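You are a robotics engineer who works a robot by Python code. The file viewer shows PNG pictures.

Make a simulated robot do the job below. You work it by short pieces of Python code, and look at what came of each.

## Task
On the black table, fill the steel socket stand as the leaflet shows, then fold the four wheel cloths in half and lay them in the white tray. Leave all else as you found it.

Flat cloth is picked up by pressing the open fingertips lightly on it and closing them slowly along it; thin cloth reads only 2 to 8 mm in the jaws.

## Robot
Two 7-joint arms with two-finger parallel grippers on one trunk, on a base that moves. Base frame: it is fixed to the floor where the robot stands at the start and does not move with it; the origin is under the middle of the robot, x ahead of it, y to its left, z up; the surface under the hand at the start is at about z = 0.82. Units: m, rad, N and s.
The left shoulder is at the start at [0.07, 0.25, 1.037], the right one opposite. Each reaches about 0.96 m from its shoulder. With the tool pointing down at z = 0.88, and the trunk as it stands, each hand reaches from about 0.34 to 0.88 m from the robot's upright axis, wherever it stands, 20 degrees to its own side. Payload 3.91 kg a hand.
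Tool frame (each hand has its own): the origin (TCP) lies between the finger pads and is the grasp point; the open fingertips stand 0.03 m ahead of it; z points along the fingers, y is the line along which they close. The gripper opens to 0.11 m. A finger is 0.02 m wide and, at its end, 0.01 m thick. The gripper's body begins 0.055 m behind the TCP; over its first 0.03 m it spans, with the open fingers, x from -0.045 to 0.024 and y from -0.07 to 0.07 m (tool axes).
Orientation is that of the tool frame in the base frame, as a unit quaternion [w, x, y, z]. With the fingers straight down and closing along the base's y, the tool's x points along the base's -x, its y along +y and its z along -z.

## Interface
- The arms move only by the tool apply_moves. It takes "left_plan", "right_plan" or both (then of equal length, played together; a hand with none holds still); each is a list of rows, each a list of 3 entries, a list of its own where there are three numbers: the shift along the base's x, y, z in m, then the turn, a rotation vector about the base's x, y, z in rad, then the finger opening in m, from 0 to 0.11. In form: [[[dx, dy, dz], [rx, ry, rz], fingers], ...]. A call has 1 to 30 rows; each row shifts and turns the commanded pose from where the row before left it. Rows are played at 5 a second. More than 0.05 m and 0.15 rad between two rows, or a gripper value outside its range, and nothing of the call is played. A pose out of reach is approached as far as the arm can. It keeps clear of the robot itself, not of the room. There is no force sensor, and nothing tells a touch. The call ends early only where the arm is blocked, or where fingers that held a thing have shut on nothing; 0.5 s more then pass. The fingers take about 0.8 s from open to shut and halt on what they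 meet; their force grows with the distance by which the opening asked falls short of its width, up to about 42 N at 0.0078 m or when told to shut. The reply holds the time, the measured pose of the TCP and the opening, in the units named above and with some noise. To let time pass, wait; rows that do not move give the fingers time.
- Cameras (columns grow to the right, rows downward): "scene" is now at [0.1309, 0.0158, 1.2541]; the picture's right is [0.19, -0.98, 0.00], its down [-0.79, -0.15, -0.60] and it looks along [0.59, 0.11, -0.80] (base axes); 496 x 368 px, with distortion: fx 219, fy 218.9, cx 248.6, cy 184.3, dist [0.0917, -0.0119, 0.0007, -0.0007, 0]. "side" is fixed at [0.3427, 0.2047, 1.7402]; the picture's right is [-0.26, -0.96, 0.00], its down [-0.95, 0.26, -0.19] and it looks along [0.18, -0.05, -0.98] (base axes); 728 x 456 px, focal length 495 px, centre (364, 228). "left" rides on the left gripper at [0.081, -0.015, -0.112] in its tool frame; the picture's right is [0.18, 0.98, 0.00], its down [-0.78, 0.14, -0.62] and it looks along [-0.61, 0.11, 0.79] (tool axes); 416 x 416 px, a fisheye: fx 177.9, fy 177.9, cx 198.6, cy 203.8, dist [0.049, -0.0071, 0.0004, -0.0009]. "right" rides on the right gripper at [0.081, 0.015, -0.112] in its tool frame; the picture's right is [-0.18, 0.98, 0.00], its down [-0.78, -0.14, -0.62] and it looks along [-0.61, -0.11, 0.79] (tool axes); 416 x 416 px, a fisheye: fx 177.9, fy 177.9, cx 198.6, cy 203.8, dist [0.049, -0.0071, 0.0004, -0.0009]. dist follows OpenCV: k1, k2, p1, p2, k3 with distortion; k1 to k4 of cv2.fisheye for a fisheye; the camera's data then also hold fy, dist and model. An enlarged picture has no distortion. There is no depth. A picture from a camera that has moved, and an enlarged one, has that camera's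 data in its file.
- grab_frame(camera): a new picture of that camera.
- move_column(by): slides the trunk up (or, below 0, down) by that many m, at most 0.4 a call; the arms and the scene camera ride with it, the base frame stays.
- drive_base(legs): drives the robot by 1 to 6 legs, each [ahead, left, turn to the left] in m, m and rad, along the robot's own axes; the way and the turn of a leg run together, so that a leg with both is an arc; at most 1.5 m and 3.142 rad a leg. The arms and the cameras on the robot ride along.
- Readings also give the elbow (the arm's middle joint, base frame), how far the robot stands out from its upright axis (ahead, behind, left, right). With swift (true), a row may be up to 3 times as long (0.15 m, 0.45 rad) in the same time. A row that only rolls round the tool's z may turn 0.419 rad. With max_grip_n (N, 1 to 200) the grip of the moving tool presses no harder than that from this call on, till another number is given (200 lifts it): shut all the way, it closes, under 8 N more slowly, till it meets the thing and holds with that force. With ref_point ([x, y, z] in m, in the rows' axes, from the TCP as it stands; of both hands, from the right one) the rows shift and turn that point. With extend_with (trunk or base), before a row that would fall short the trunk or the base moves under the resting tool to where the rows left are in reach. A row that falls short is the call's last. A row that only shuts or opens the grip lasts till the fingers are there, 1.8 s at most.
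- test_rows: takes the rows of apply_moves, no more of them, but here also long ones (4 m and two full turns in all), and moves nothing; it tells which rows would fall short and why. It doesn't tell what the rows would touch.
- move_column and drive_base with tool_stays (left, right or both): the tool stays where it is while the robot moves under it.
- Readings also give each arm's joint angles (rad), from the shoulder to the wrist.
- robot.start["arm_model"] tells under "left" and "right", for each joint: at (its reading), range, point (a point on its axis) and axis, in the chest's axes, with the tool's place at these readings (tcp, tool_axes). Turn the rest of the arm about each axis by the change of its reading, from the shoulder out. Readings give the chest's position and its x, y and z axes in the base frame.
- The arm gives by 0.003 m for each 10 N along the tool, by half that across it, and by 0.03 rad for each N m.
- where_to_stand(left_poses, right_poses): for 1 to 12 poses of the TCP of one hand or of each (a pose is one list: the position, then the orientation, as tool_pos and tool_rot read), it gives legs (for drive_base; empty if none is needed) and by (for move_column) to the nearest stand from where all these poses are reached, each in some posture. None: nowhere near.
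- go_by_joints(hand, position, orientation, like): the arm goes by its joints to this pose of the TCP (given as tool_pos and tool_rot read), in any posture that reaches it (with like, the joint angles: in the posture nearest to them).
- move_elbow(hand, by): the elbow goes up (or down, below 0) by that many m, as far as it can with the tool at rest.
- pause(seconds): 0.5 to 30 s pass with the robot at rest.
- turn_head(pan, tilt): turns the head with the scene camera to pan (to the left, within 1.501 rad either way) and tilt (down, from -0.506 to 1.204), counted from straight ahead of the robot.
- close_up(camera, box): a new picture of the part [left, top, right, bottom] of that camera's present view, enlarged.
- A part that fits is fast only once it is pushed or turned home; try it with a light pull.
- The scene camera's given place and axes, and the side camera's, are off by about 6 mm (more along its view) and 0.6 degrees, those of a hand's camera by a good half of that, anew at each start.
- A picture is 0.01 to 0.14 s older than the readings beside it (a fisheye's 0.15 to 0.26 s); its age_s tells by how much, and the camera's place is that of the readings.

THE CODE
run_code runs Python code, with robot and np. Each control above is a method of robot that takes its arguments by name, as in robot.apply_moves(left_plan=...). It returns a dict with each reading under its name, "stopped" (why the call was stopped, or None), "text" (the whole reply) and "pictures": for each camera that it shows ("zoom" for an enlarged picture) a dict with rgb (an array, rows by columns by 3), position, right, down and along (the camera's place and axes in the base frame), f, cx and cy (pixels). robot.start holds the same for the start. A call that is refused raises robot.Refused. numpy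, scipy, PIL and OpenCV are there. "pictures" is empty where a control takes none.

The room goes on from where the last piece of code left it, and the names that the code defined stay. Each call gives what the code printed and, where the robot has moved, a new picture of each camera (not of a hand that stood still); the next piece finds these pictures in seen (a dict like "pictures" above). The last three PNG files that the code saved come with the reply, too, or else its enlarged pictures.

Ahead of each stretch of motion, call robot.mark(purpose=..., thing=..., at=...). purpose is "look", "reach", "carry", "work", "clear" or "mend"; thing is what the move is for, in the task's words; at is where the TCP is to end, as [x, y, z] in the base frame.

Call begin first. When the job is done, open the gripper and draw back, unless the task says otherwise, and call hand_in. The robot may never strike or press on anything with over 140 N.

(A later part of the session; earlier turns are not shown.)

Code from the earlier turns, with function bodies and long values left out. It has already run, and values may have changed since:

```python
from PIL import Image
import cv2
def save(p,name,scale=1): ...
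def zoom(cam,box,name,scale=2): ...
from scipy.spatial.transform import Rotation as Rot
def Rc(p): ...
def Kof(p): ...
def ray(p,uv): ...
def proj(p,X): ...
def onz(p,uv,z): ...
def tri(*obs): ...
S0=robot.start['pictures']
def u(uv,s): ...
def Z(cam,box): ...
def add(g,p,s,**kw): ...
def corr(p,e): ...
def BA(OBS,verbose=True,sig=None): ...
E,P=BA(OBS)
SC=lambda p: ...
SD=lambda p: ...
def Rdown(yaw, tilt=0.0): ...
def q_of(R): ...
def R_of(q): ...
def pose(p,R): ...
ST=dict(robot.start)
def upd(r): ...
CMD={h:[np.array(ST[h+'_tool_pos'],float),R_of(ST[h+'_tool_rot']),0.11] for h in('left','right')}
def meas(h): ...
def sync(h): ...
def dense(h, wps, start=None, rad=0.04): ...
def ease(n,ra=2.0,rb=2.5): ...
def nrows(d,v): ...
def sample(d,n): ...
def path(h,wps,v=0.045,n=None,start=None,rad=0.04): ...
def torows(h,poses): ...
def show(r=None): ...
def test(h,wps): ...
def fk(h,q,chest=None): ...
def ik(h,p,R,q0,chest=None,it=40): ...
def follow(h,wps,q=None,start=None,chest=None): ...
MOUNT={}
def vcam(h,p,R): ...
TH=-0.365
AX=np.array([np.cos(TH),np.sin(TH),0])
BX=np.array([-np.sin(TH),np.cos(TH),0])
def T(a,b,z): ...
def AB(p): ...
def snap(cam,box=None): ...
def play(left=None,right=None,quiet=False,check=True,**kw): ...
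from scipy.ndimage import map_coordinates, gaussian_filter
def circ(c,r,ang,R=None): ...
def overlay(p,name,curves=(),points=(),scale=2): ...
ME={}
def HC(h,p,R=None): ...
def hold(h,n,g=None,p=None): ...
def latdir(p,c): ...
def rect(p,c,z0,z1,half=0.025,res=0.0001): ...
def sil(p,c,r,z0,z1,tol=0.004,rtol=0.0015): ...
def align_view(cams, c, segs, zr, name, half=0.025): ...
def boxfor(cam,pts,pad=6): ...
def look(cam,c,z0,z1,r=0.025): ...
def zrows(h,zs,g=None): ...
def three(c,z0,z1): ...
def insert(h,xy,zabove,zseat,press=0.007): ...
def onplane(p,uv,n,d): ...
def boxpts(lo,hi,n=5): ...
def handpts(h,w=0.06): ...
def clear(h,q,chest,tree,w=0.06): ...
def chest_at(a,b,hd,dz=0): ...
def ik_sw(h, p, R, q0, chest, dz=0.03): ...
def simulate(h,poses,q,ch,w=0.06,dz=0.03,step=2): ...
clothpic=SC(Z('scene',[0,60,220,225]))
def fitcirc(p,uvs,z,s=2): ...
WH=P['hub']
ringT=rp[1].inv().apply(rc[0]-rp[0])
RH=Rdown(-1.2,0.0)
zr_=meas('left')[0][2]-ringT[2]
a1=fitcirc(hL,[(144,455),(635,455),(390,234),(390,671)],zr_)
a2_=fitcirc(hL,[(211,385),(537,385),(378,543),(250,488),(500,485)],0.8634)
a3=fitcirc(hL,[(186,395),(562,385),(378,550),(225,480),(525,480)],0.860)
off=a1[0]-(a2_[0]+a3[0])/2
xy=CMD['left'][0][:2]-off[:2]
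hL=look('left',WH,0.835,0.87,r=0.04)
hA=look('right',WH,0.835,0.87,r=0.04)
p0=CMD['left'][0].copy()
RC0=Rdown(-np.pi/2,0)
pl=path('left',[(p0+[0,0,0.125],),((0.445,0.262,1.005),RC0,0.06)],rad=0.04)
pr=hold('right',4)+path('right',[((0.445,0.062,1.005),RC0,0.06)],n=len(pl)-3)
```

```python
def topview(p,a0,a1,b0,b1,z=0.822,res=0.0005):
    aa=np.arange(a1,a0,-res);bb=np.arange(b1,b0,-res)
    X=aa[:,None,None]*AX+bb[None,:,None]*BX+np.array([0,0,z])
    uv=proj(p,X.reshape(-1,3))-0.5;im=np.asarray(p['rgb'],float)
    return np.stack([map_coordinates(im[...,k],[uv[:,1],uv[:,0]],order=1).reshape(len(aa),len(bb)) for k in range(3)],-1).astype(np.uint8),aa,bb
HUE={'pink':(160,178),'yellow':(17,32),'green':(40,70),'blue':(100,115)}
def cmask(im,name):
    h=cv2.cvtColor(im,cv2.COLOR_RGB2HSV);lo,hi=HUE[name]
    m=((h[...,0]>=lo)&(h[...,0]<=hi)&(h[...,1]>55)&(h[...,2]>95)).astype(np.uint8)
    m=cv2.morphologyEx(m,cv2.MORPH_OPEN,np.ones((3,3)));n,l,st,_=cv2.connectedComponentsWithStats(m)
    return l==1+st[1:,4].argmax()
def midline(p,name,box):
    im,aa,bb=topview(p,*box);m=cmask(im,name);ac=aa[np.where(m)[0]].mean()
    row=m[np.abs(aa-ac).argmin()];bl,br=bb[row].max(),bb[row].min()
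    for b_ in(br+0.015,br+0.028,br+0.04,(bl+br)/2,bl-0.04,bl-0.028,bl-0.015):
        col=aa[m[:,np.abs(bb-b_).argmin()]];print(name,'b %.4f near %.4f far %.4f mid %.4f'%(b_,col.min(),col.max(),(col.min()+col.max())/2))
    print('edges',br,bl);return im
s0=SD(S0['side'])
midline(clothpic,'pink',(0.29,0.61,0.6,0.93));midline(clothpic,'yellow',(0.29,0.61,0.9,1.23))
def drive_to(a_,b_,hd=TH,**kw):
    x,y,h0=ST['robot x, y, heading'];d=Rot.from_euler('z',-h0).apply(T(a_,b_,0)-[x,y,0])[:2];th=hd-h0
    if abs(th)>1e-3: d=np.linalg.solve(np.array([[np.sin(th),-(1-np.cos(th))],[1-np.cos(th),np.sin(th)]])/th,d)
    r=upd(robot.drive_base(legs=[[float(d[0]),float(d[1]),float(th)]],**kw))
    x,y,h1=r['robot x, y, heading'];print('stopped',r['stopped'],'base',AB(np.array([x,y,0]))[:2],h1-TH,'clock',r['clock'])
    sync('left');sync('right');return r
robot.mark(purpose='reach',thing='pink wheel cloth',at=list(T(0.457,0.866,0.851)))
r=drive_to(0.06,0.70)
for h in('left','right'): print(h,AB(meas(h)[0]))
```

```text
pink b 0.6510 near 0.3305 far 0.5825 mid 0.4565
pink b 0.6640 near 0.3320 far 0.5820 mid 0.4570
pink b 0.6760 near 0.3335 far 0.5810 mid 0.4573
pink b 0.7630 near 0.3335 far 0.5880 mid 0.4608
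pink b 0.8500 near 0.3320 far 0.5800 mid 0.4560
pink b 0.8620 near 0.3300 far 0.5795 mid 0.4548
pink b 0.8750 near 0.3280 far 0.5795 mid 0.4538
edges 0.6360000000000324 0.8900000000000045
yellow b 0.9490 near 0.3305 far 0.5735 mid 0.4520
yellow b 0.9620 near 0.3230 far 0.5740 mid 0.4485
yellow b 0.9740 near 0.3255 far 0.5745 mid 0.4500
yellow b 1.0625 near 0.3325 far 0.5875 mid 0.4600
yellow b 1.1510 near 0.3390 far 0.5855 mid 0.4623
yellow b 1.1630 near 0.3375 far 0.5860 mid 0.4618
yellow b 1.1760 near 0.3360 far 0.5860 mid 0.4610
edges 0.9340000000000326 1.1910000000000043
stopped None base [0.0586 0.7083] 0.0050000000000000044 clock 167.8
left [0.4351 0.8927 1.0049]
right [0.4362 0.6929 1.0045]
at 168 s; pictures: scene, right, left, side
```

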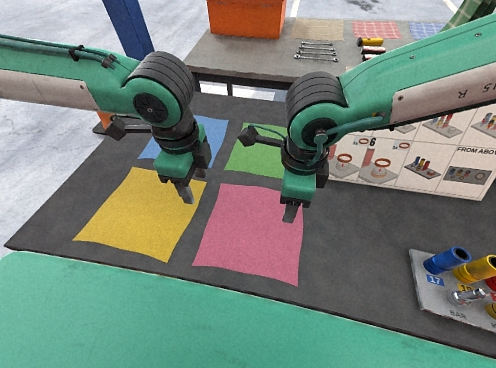

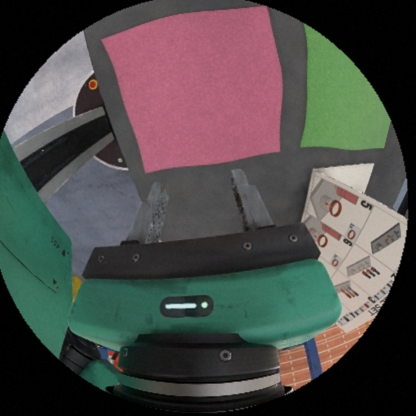

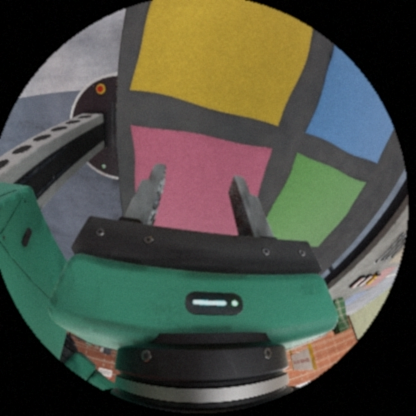

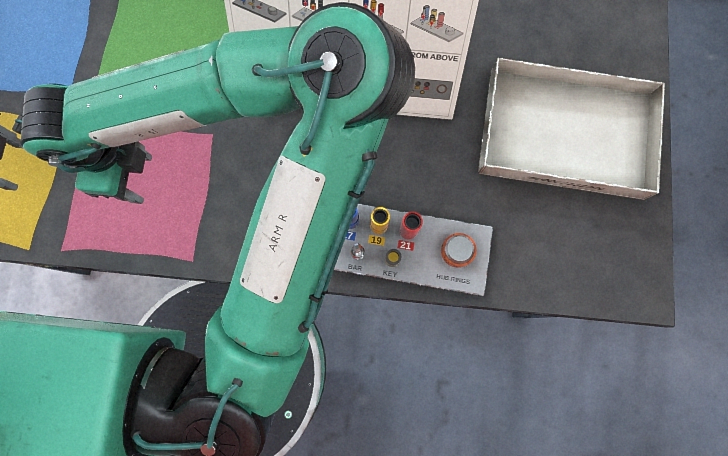

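```python
rr_=robot.grab_frame(camera='right');print(rr_.keys())
fr=HC('right',rr_['pictures']['right']);fl=HC('left',robot.grab_frame(camera='left')['pictures']['left'])
for h,f in(('left',fl),('right',fr)):
    p,R=meas(h);print(h,(np.array(f['position'])-R.apply(ME[h][:3])-R.apply(MOUNT[h][0])-p)*1000)
i1=midline(fr,'pink',(0.29,0.61,0.6,0.93));i2=midline(fl,'pink',(0.29,0.61,0.6,0.93))
i3=midline(SC(robot.grab_frame(camera='scene')['pictures']['scene']),'pink',(0.29,0.61,0.6,0.93))
Image.fromarray(np.hstack([i1,i2])).save('a.png')
```

```text
dict_keys(['stopped', 'text', 'taken', 'pictures'])
left [-0.3901  0.8061  0.5324]
right [ 0.833  -0.7062 -0.0764]
pink b 0.6500 near 0.3260 far 0.5805 mid 0.4533
pink b 0.6630 near 0.3275 far 0.5795 mid 0.4535
pink b 0.6750 near 0.3290 far 0.5790 mid 0.4540
pink b 0.7628 near 0.3290 far 0.5855 mid 0.4573
pink b 0.8505 near 0.3280 far 0.5775 mid 0.4528
pink b 0.8625 near 0.3260 far 0.5765 mid 0.4513
pink b 0.8755 near 0.3235 far 0.5765 mid 0.4500
edges 0.6350000000000325 0.8905000000000044
pink b 0.6705 near 0.3680 far 0.5730 mid 0.4705
pink b 0.6835 near 0.3700 far 0.5665 mid 0.4683
pink b 0.6955 near 0.3725 far 0.5600 mid 0.4663
pink b 0.7720 near 0.3245 far 0.5210 mid 0.4228
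pink b 0.8485 near 0.3235 far 0.5745 mid 0.4490
pink b 0.8605 near 0.3220 far 0.5735 mid 0.4478
pink b 0.8735 near 0.3195 far 0.5735 mid 0.4465
edges 0.6555000000000303 0.8885000000000046
pink b 0.6520 near 0.3275 far 0.5385 mid 0.4330
pink b 0.6650 near 0.3295 far 0.4900 mid 0.4098
pink b 0.6770 near 0.3305 far 0.4820 mid 0.4063
pink b 0.7648 near 0.3305 far 0.5870 mid 0.4588
pink b 0.8525 near 0.3290 far 0.5795 mid 0.4543
pink b 0.8645 near 0.3280 far 0.5785 mid 0.4533
pink b 0.8775 near 0.3255 far 0.5790 mid 0.4523
edges 0.6370000000000323 0.8925000000000042
at 168 s; pictures: a.png
```

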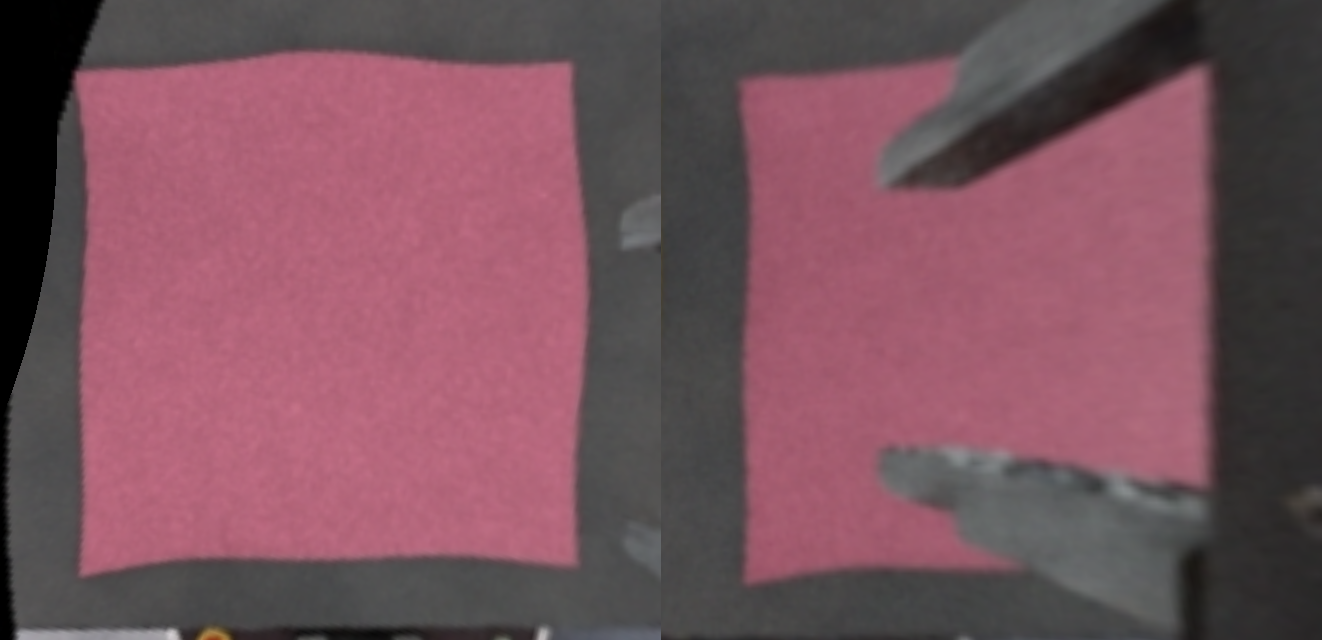

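```python
def resync():
    # true resting pose from the hand cameras' told places
    for h in('left','right'):
        f=robot.grab_frame(camera=h)['pictures'][h];R=Rot.from_matrix(Rc(f)@MOUNT[h][1].T)
        CMD[h][0]=np.array(f['position'])-R.apply(MOUNT[h][0]);CMD[h][1]=R
resync()
RC=Rdown(TH-np.pi/2,0)
def both(wl,wr,v=0.045,rad=0.04):
    dl,dr=dense('left',wl,rad=rad),dense('right',wr,rad=rad);n=max(nrows(dl,v),nrows(dr,v))
    return dict(left=sample(dl,n),right=sample(dr,n))
def press_on(L,Rr,z=0.8515,w=0.06):
    m=both([(T(L[0],L[1],0.91),RC,w),(T(L[0],L[1],0.859),)],[(T(Rr[0],Rr[1],0.91),RC,w),(T(Rr[0],Rr[1],0.859),)])
    for h,c in(('left',L),('right',Rr)): m[h]+=[(T(c[0],c[1],zz),RC,w) for zz in(0.8545,z)]
    return m
robot.mark(purpose='reach',thing='pink wheel cloth',at=list(T(0.448,0.860,0.8515)))
r=play(**press_on((0.448,0.860),(0.4537,0.664)),max_grip_n=200)
print(ST['left_joint angles'],ST['right_joint angles'])
zoom('left',[120,120,280,250],'a.png',1.5);zoom('right',[120,120,280,250],'b.png',1.5)
```

```text
left [0.7256 0.6429 0.8514] err [ 0.1362 -0.5332 -0.1   ] rot [ 0.0034 -0.0049 -0.002 ] w 0.0591 elbow [0.8432, 0.983, 1.1252]
right [0.6599 0.4587 0.8533] err [-0.9263  0.3897  1.8   ] rot [-0.0005 -0.0028  0.0024] w 0.0598 elbow [0.594, 0.1469, 1.234]
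[1.557, 0.75, -1.866, 2.328, 1.346, -1.365, 0.033] [1.859, 0.325, -2.131, 2.194, -1.616, 1.038, 0.23]
at 171 s; pictures: scene, right, left, side, a.png, b.png
```

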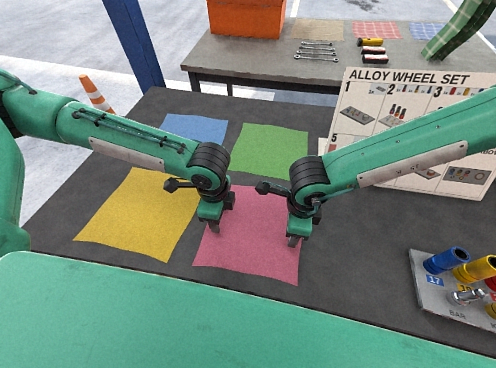

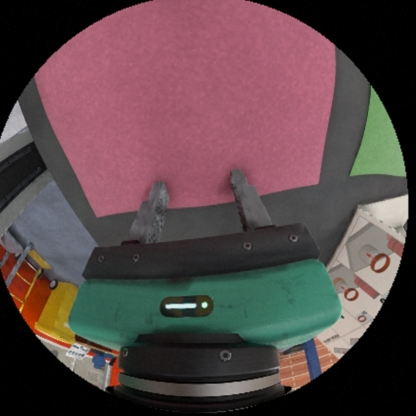

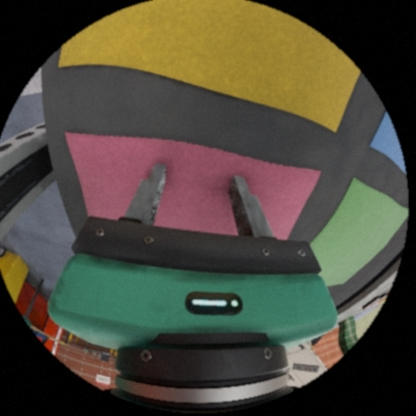

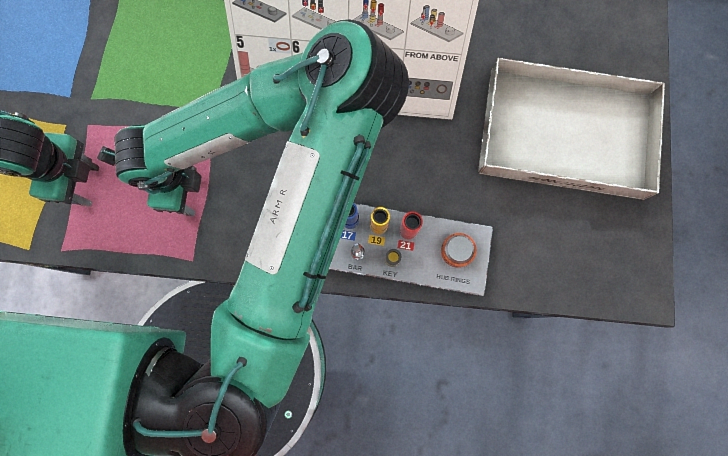

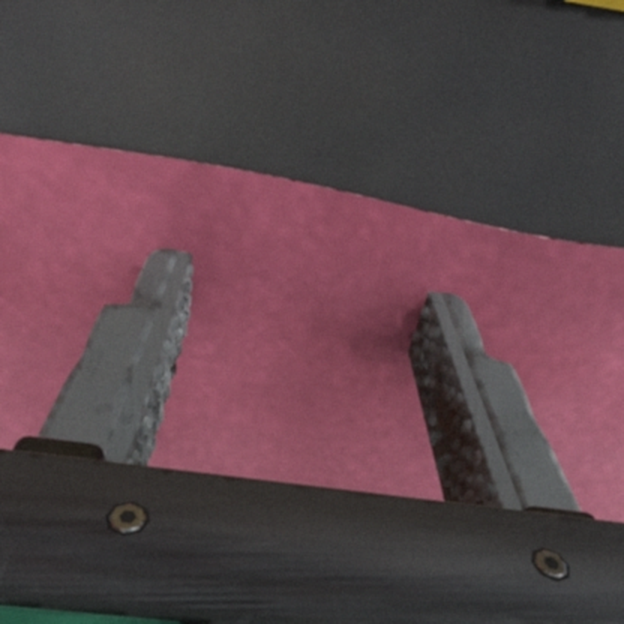

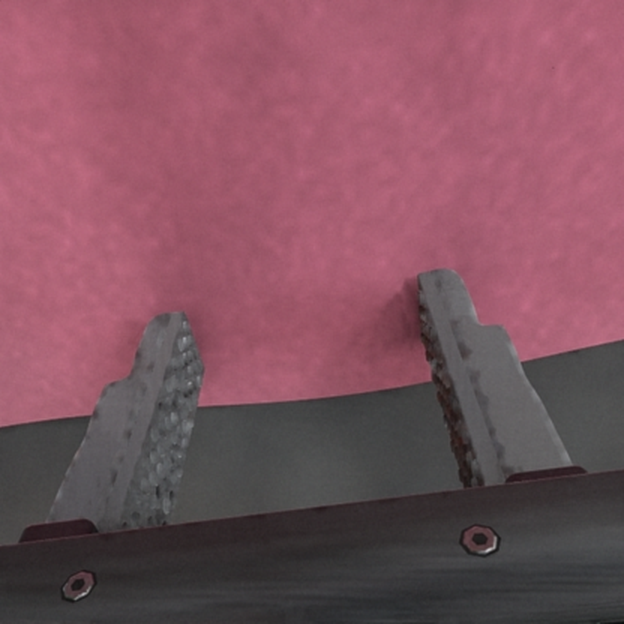

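```python
r=play(left=zrows('left',[0.8495]),check=False)
def err(h): return (meas(h)[0]-CMD[h][0])*1000
def close_slow(w0=0.06,step=0.005):
    ws=list(np.arange(w0-step,0.0119,-step))+[0.0,0.0,0.0]
    return play(left=[(CMD['left'][0].copy(),CMD['left'][1],w) for w in ws],right=[(CMD['right'][0].copy(),CMD['right'][1],w) for w in ws],check=False)
if err('left')[2]>0.9:
    robot.mark(purpose='work',thing='pink wheel cloth',at=list(meas('left')[0]))
    r=close_slow()
zoom('left',[120,120,280,250],'a.png',1.5);zoom('right',[120,120,280,250],'b.png',1.5)
```

```text
left [0.7251 0.6422 0.8492] err [-0.3638 -1.2332 -0.3   ] rot [ 0.0051 -0.0038 -0.002 ] w 0.0591 elbow [0.843, 0.982, 1.1241]
right [0.6599 0.4587 0.8533] err [-0.9263  0.3897  1.8   ] rot [-0.0005 -0.0028  0.0024] w 0.0598 elbow [0.594, 0.1469, 1.234]
at 171 s; pictures: scene, side, a.png, b.png
```

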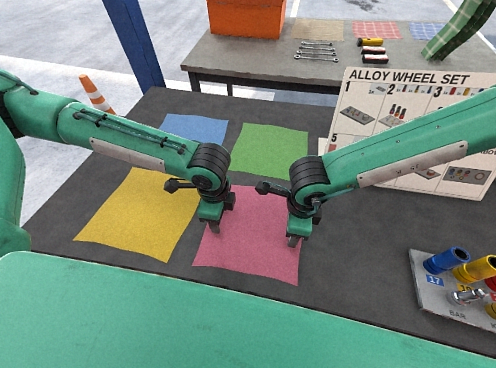

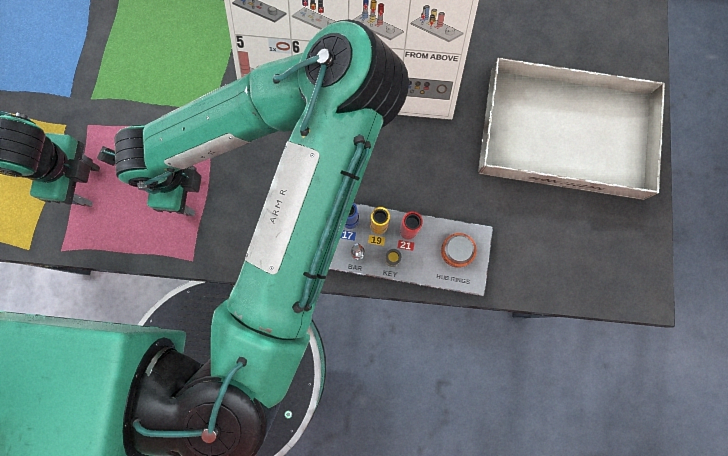

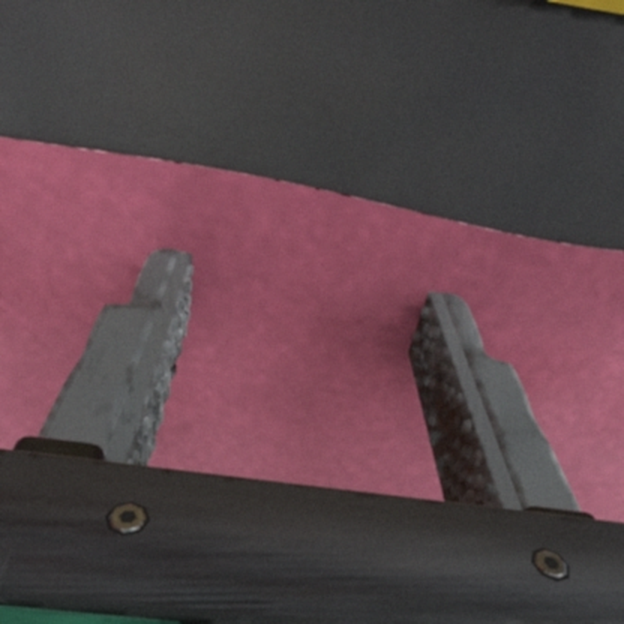

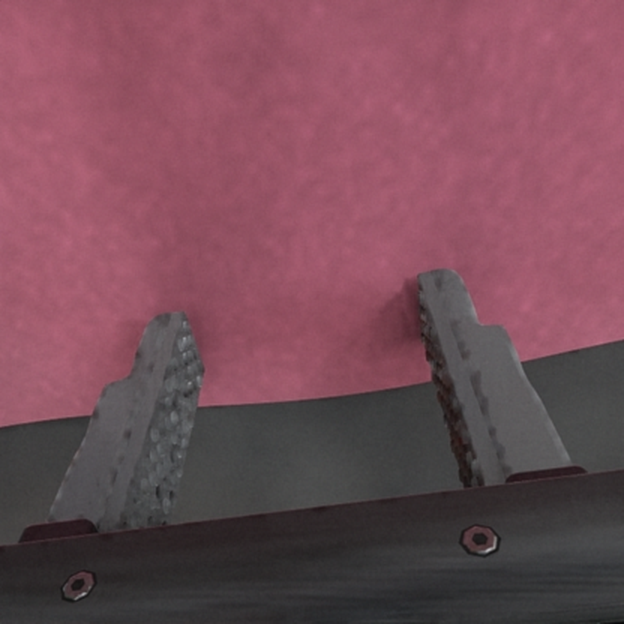

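```python
r=play(left=zrows('left',[0.847]),check=False)
if err('left')[2]>0.9:
    robot.mark(purpose='work',thing='pink wheel cloth',at=list(meas('left')[0]))
    r=close_slow()
zoom('left',[120,120,280,250],'a.png',1.5);zoom('right',[120,120,280,250],'b.png',1.5)
```

```text
left [0.7252 0.6421 0.8488] err [-0.2638 -1.3332  1.8   ] rot [ 0.0051 -0.0038 -0.002 ] w 0.0591 elbow [0.8429, 0.982, 1.1231]
right [0.6598 0.4587 0.8534] err [-1.0263  0.3897  1.9   ] rot [-0.0005 -0.0028  0.0024] w 0.0598 elbow [0.594, 0.1469, 1.234]
left [0.7255 0.6423 0.8488] err [ 0.0362 -1.1332  1.8   ] rot [-0.0005 -0.0028 -0.0004] w 0.0021 elbow [0.8422, 0.9841, 1.1231]
right [0.6594 0.4586 0.8534] err [-1.4263  0.2897  1.9   ] rot [ 0.0056 -0.001   0.004 ] w 0.0023 elbow [0.5931, 0.1451, 1.2329]
at 176 s; pictures: scene, right, left, side, a.png, b.png
```

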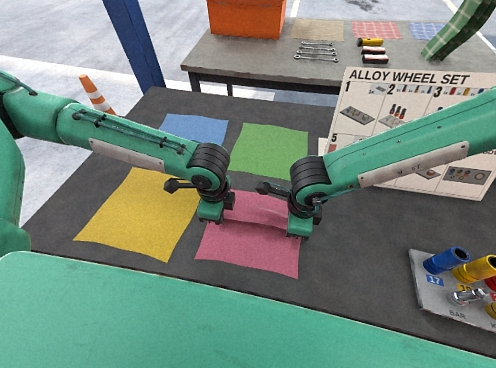

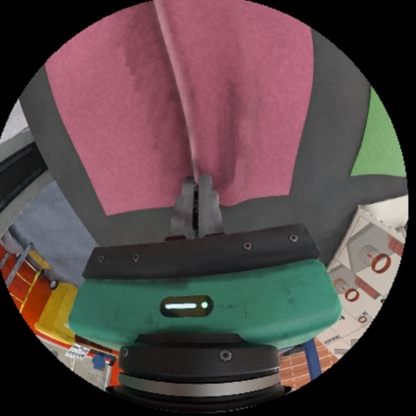

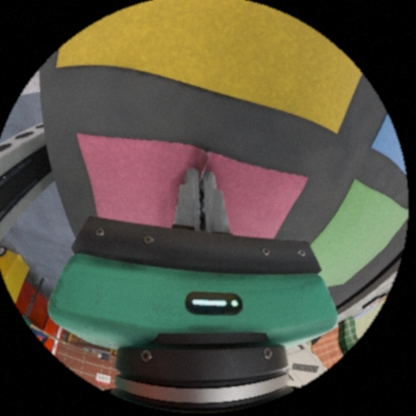

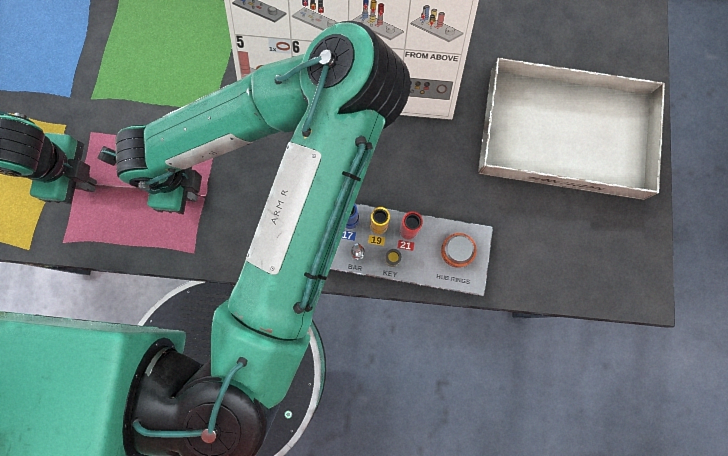

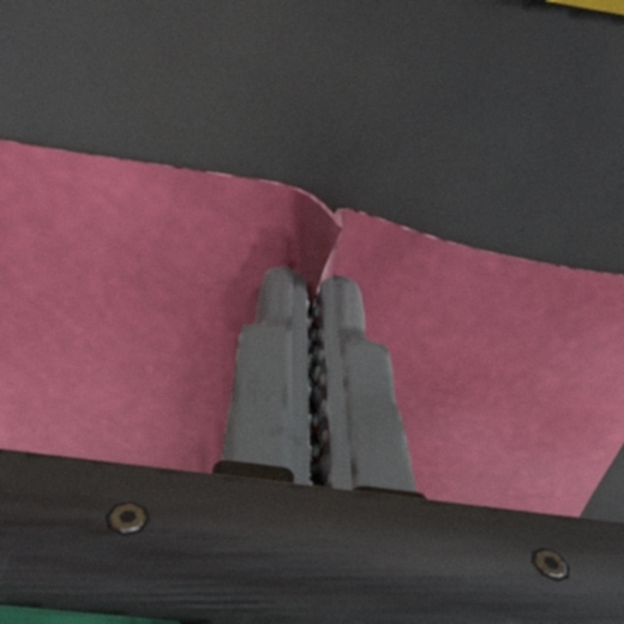

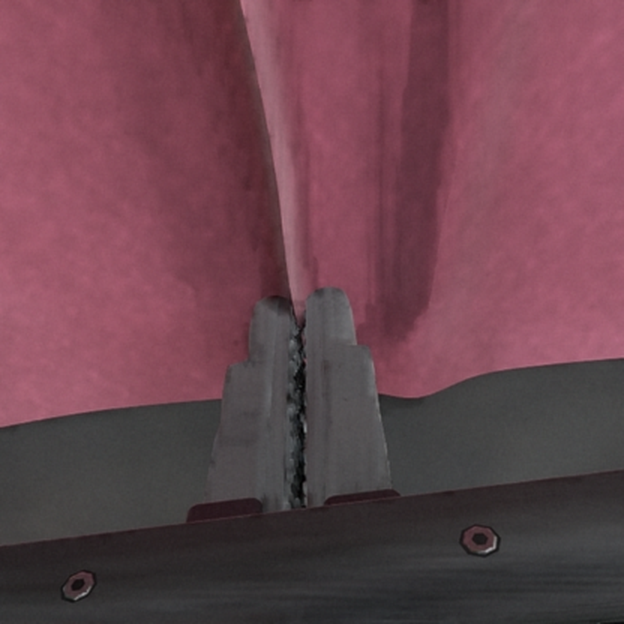

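```python
def rel(h,da,db,z): 
    p=CMD[h][0]+T(da,db,0);return np.array([p[0],p[1],z])
DZ={'left':0.8488-0.8534,'right':0.0}   # left hand reads this much lower at the same true height
robot.mark(purpose='work',thing='pink wheel cloth',at=list(rel('left',0.06,0,1.085)))
m=both(*[[(rel(h,0,0,0.985+DZ[h]),),(rel(h,0.065,0,1.09+DZ[h]),)] for h in('left','right')],v=0.028)
r=play(**m)
save(robot.grab_frame(camera='right')['pictures']['right'],'a.png',2)
zoom('scene',[120,60,380,255],'b.png',2)
```

```text
left [0.7869 0.6194 1.0853] err [ 0.7181 -0.8314 -0.1   ] rot [ 0.0034 -0.0049  0.0024] w 0.0021 elbow [0.827, 0.9861, 1.239]
right [0.7206 0.4354 1.0895] err [-0.9443  0.2914 -0.5   ] rot [ 0.0056 -0.001   0.0024] w 0.0023 elbow [0.5189, 0.126, 1.3329]
at 180 s; pictures: scene, right, left, side, a.png, b.png
```

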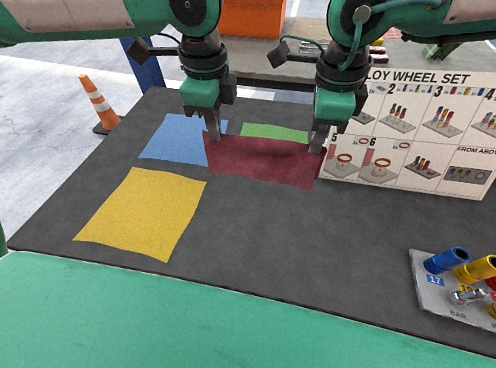

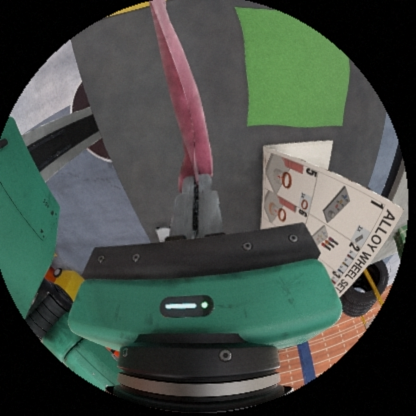

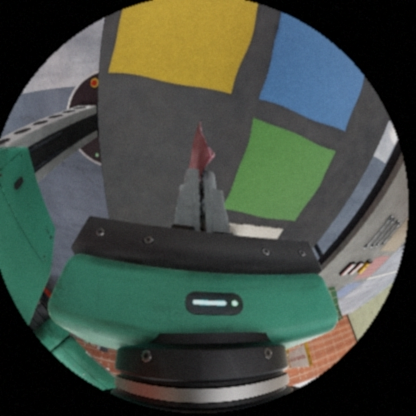

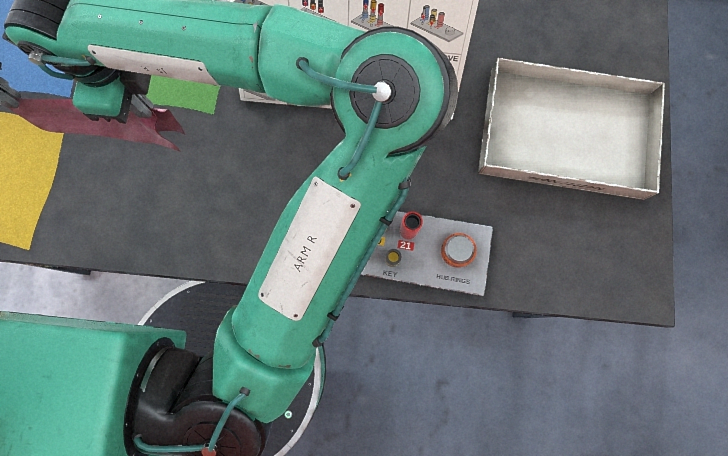

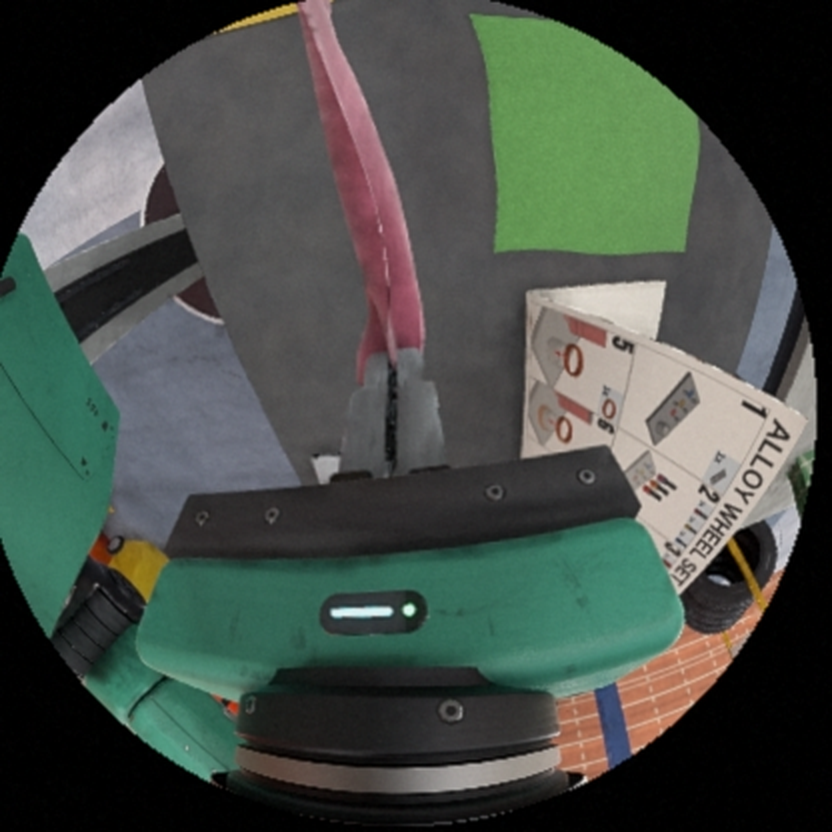

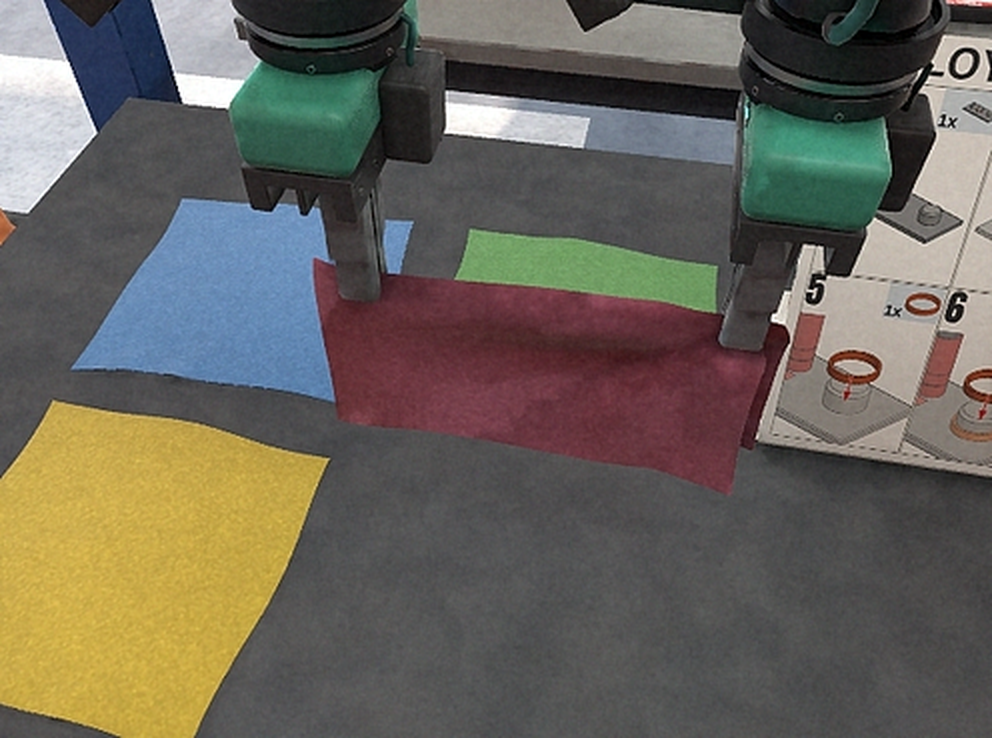

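```python
zc_=SC(Z('scene',[120,60,380,255]))
for q in((339,418),(730,495),(752,450),(313,259),(785,325)): print(AB(onplane(zc_,u(q,2),AX,0.513)))
robot.mark(purpose='carry',thing='pink wheel cloth',at=list(T(0.60,0.055,0.86)))
r=drive_to(0.06,0.085);resync()
for h in('left','right'): print(h,AB(CMD[h][0]),ST[h+'_gripper_width'],(CMD[h][1]*RC.inv()).as_rotvec())
zoom('side',[300,30,700,280],'a.png',1.5)
```

```text
[0.513  0.8901 0.9488]
[0.513  0.6412 0.9326]
[0.513  0.6387 0.9779]
[0.513  0.8846 1.0761]
[0.513  0.6458 1.0735]
stopped None base [0.0589 0.0817] 0.0040000000000000036 clock 183.3
left [0.5133 0.2348 1.0854] 0.0021 [-0.0012 -0.0023  0.0034]
right [0.5192 0.0382 1.09  ] 0.0023 [ 0.0023 -0.0001  0.0034]
at 183 s; pictures: scene, right, left, side, a.png
```

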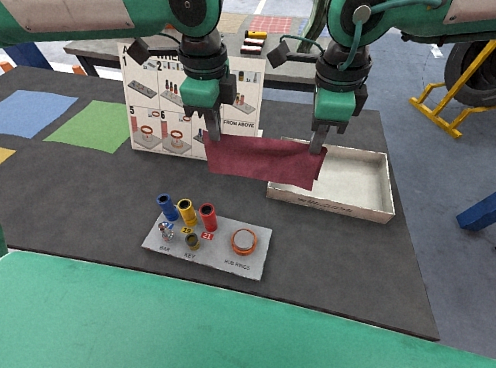

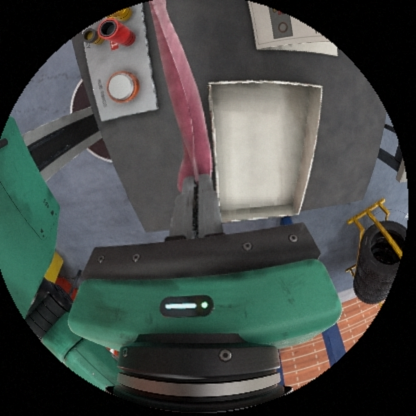

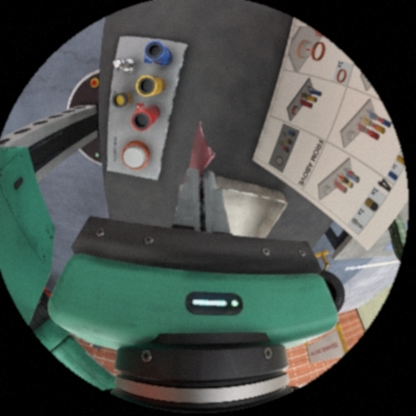

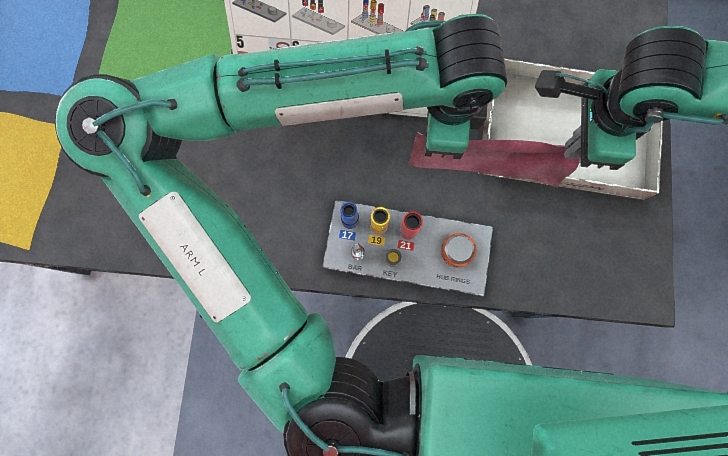

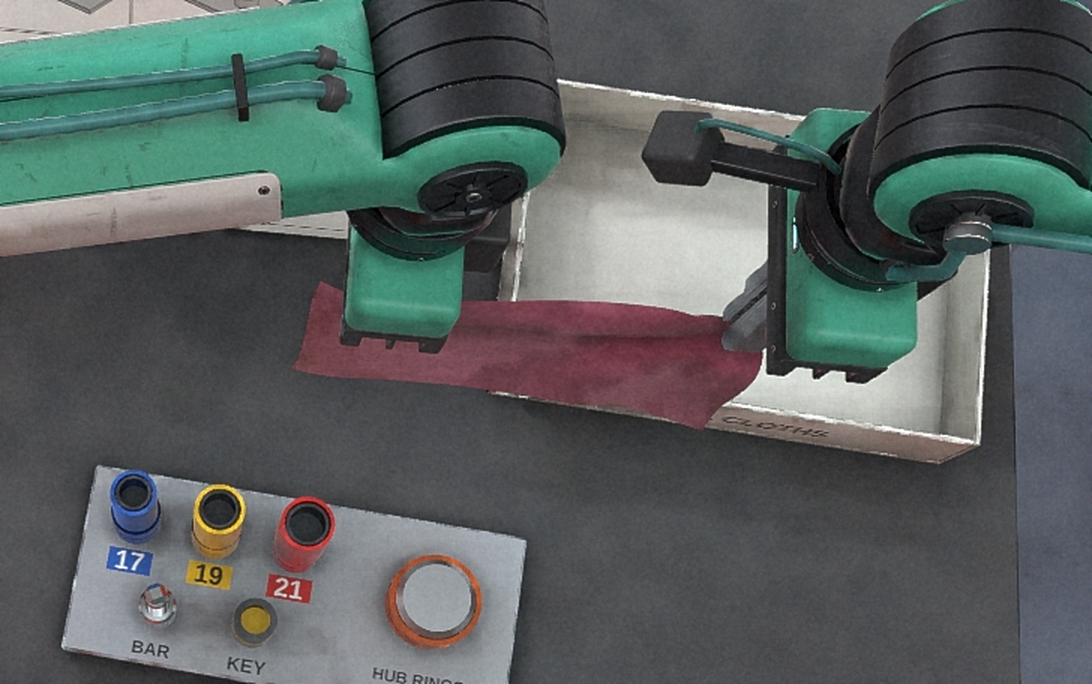

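```python
TC=np.array([0.653,-0.0435]);UA=np.array([0.998,-0.058]);UB=np.array([0.058,0.998])
RT=Rdown(TH-np.pi/2-0.058,0)
def tray_pt(h,s,ztip,half=0.098,db=0.0):
    c=TC+s*UA+((half if h=='left' else -half)+db)*UB
    return T(c[0]+(-0.004 if h=='left' else -0.001),c[1],ztip+0.0312+DZ[h])
def tray_move(pts,half=0.098,db=0.0,v=0.045,rad=0.03,g=None):
    return both(*[[(tray_pt(h,p[0],p[1],half,db),RT,p[2] if len(p)>2 else g) for p in pts] for h in('left','right')],v=v,rad=rad)
zf=0.825
m=tray_move([(0.055,1.04),(0.08,zf+0.16),(0.08,zf+0.118)],v=0.035)
q=simulate('left',m['left'],np.array(ST['left_joint angles']),None,w=0.0,dz=0.05,step=3)
half=np.linalg.norm((CMD['left'][0]-CMD['right'][0])[:2])/2;print(half)
r=play(**m,quiet=True)
r=play(**tray_move([(0.066,zf+0.103),(0.035,zf+0.083)],v=0.012))
zoom('scene',[260,110,410,235],'a.png',2)
zoom('side',[470,40,690,210],'b.png',1.5)
```

```text
[0.52  0.229 1.085] 0.0 [ 1.97  0.72 -1.63  2.08  1.93 -1.61 -0.22] hand 0.22 other 0.211
[0.589 0.164 1.078] 0.0 [ 1.91  0.51 -1.64  1.82  1.88 -1.6  -0.3 ] hand 0.157 other 0.183
[0.664 0.094 1.071] 0.0 [ 1.87  0.28 -1.67  1.47  1.86 -1.59 -0.44] hand 0.111 other 0.173
[0.726 0.05  1.03 ] 0.0 [ 1.81  0.11 -1.74  1.16  1.85 -1.54 -0.6 ] hand 0.082 other 0.133
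[0.735 0.05  0.97 ] 0.0 [ 1.74  0.09 -1.79  1.15  1.81 -1.46 -0.61] hand 0.048 other 0.073
0.09835127242494682
left [ 0.6626 -0.1993  0.934 ] err [-0.244  -1.9732 -0.6   ] rot [ 0.0049 -0.004   0.0027] w 0.0021 elbow [0.629, 0.1701, 1.162]
right [ 0.5839 -0.3762  0.9397] err [-1.3051  0.862   0.5   ] rot [ 0.0038 -0.0023  0.0044] w 0.0023 elbow [0.2601, -0.5398, 1.2229]
at 189 s; pictures: scene, right, left, side, a.png, b.png
```

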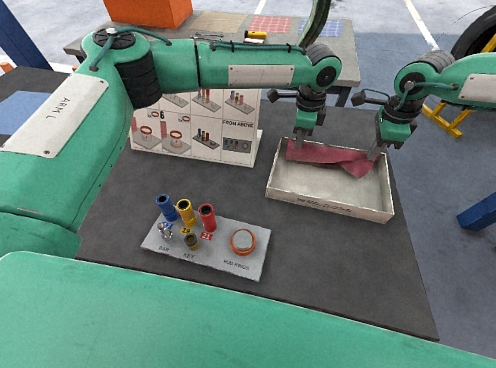

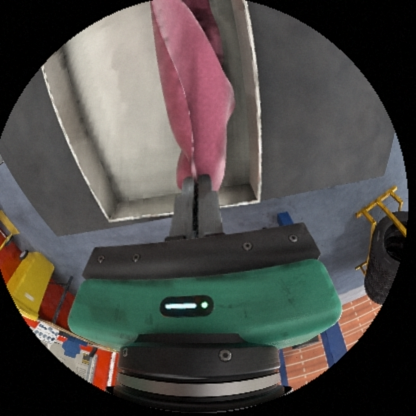

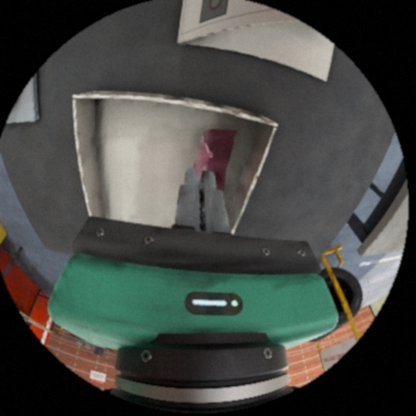

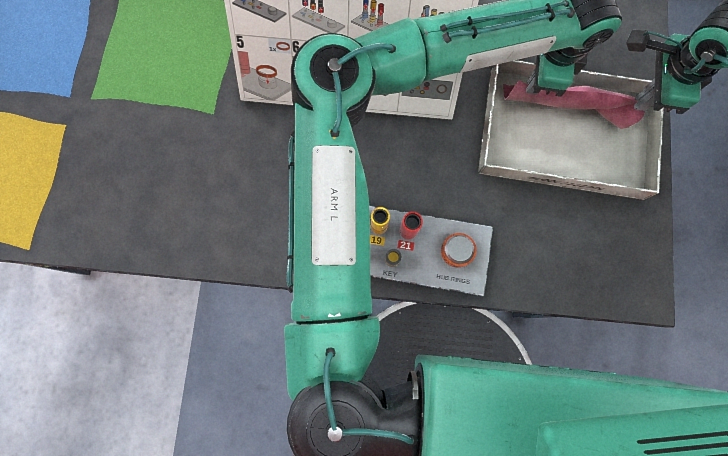

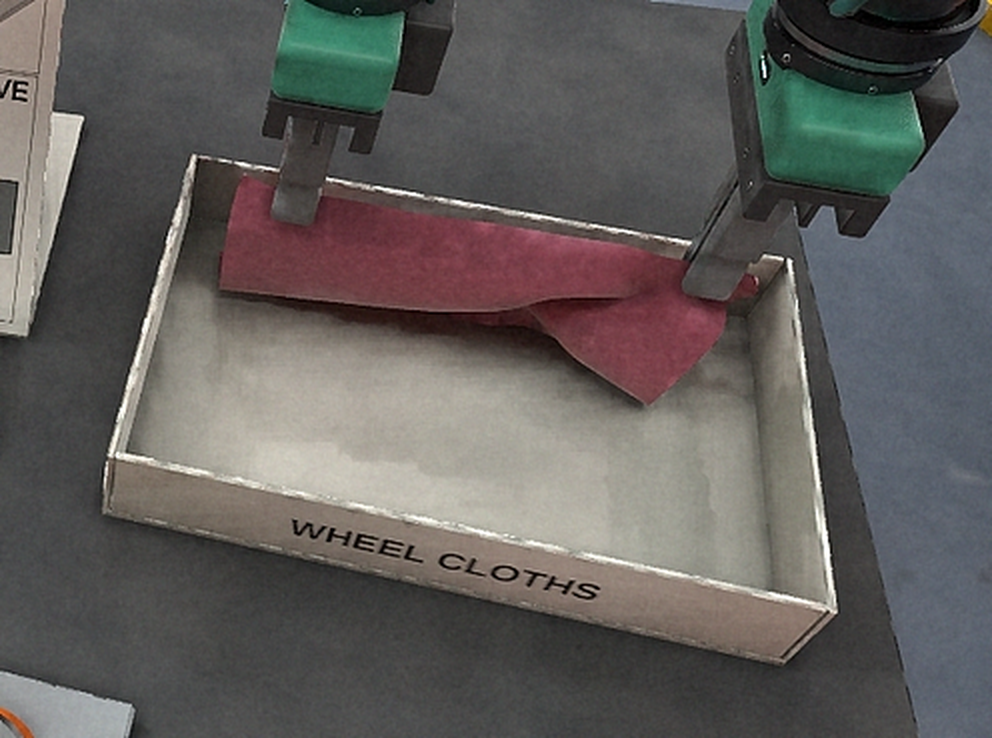

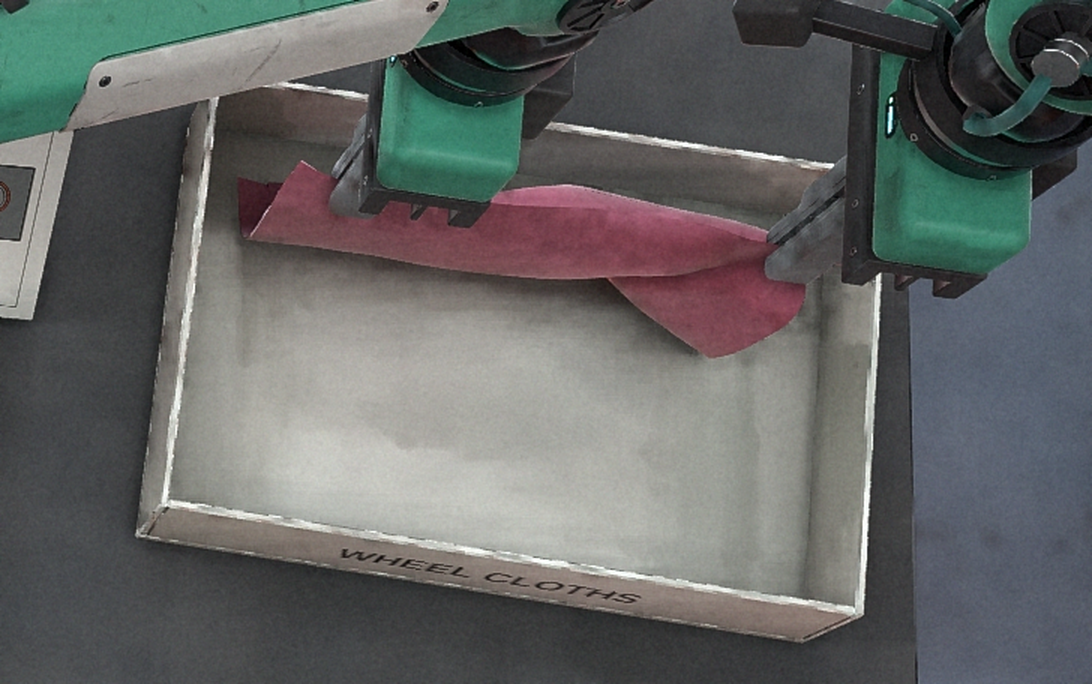

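```python
zs_=SD(Z('side',[470,40,690,210]));zc_=SC(Z('scene',[260,110,410,235]))
def TS(X): 
    c=AB(X)[:2]-TC;return np.array([c@UA,c@UB,X[2]-zf])
for nm,a_,b_ in(('corner',(711,357),(648,404)),('left bend',(246,237),(221,289)),('left top',(302,161),(241,176)),('tray NL',(168,503),(116,456))):
    X,e=tri((zs_,u(a_,1.5)),(zc_,u(b_,2)));print(nm,TS(X),e)
print('corner on floor',TS(onz(zs_,u((711,357),1.5),zf)),TS(onz(zc_,u((648,404),2),zf)))
print('left end on floor',TS(onz(zs_,u((238,180),1.5),zf)))
zoom('left',[150,90,290,230],'a.png',2);zoom('right',[130,20,280,220],'b.png',2)
```

```text
corner [ 0.0178 -0.0989  0.0104] [0.0014, 0.0014]
left bend [0.0473 0.126  0.0059] [0.0007, 0.0007]
left top [0.0407 0.1258 0.094 ] [0.0013, 0.0013]
tray NL [-0.1069  0.1559  0.0415] [0.0003, 0.0003]
corner on floor [ 0.0235 -0.1054  0.    ] [ 0.0266 -0.1016  0.    ]
left end on floor [0.0804 0.131  0.    ]
at 189 s; pictures: a.png, b.png
```

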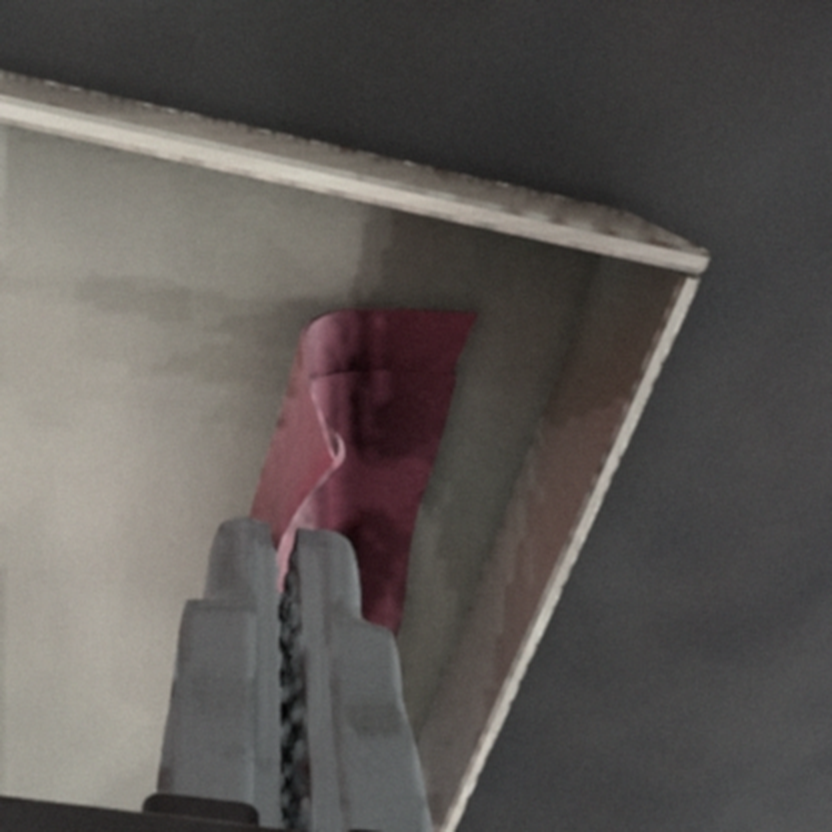

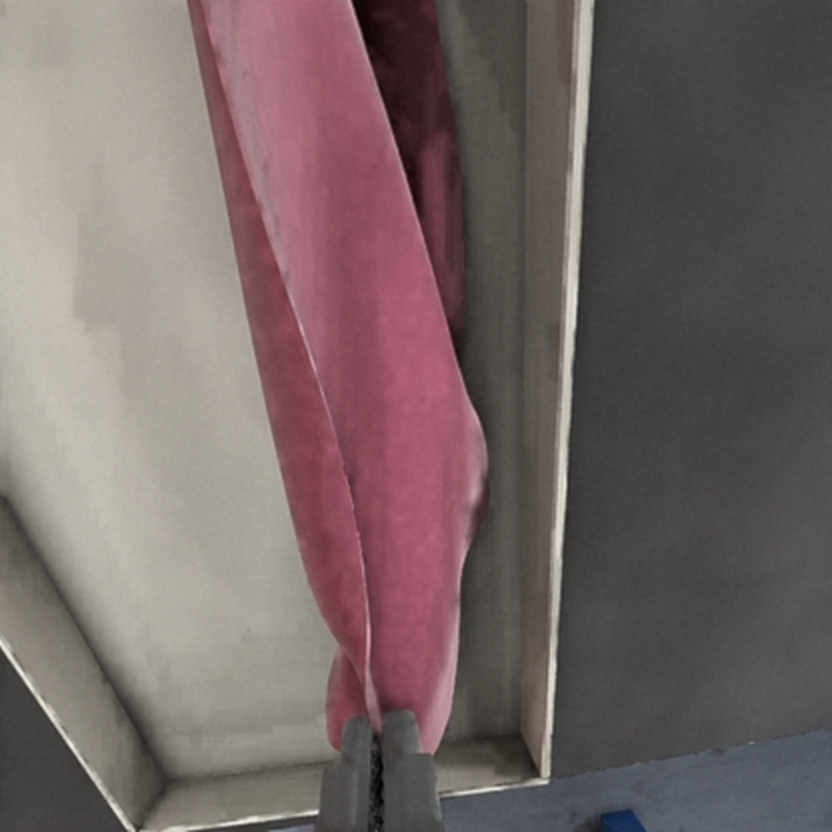

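```python
robot.mark(purpose='mend',thing='pink wheel cloth',at=list(tray_pt('left',0.04,zf+0.008)))
m=tray_move([(0.0,zf+0.175),(-0.145,zf+0.175),(-0.145,zf+0.115),(-0.09,zf+0.10),(-0.02,zf+0.065)],v=0.028,db=-0.004,rad=0.025)
r=play(**m)
zoom('scene',[240,110,410,245],'a.png',2)
zoom('side',[460,40,700,220],'b.png',1.5)
```

```text
left [ 0.6106 -0.1805  0.9168] err [-0.4669 -2.0997  0.2   ] rot [ 0.0039 -0.0023  0.0027] w 0.0021 elbow [0.633, 0.187, 1.163]
right [ 0.5319 -0.3576  0.9217] err [-1.5281  0.5354  0.5   ] rot [ 0.0039 -0.0023  0.0027] w 0.0023 elbow [0.2331, -0.5552, 1.218]
at 193 s; pictures: scene, right, left, side, a.png, b.png
```

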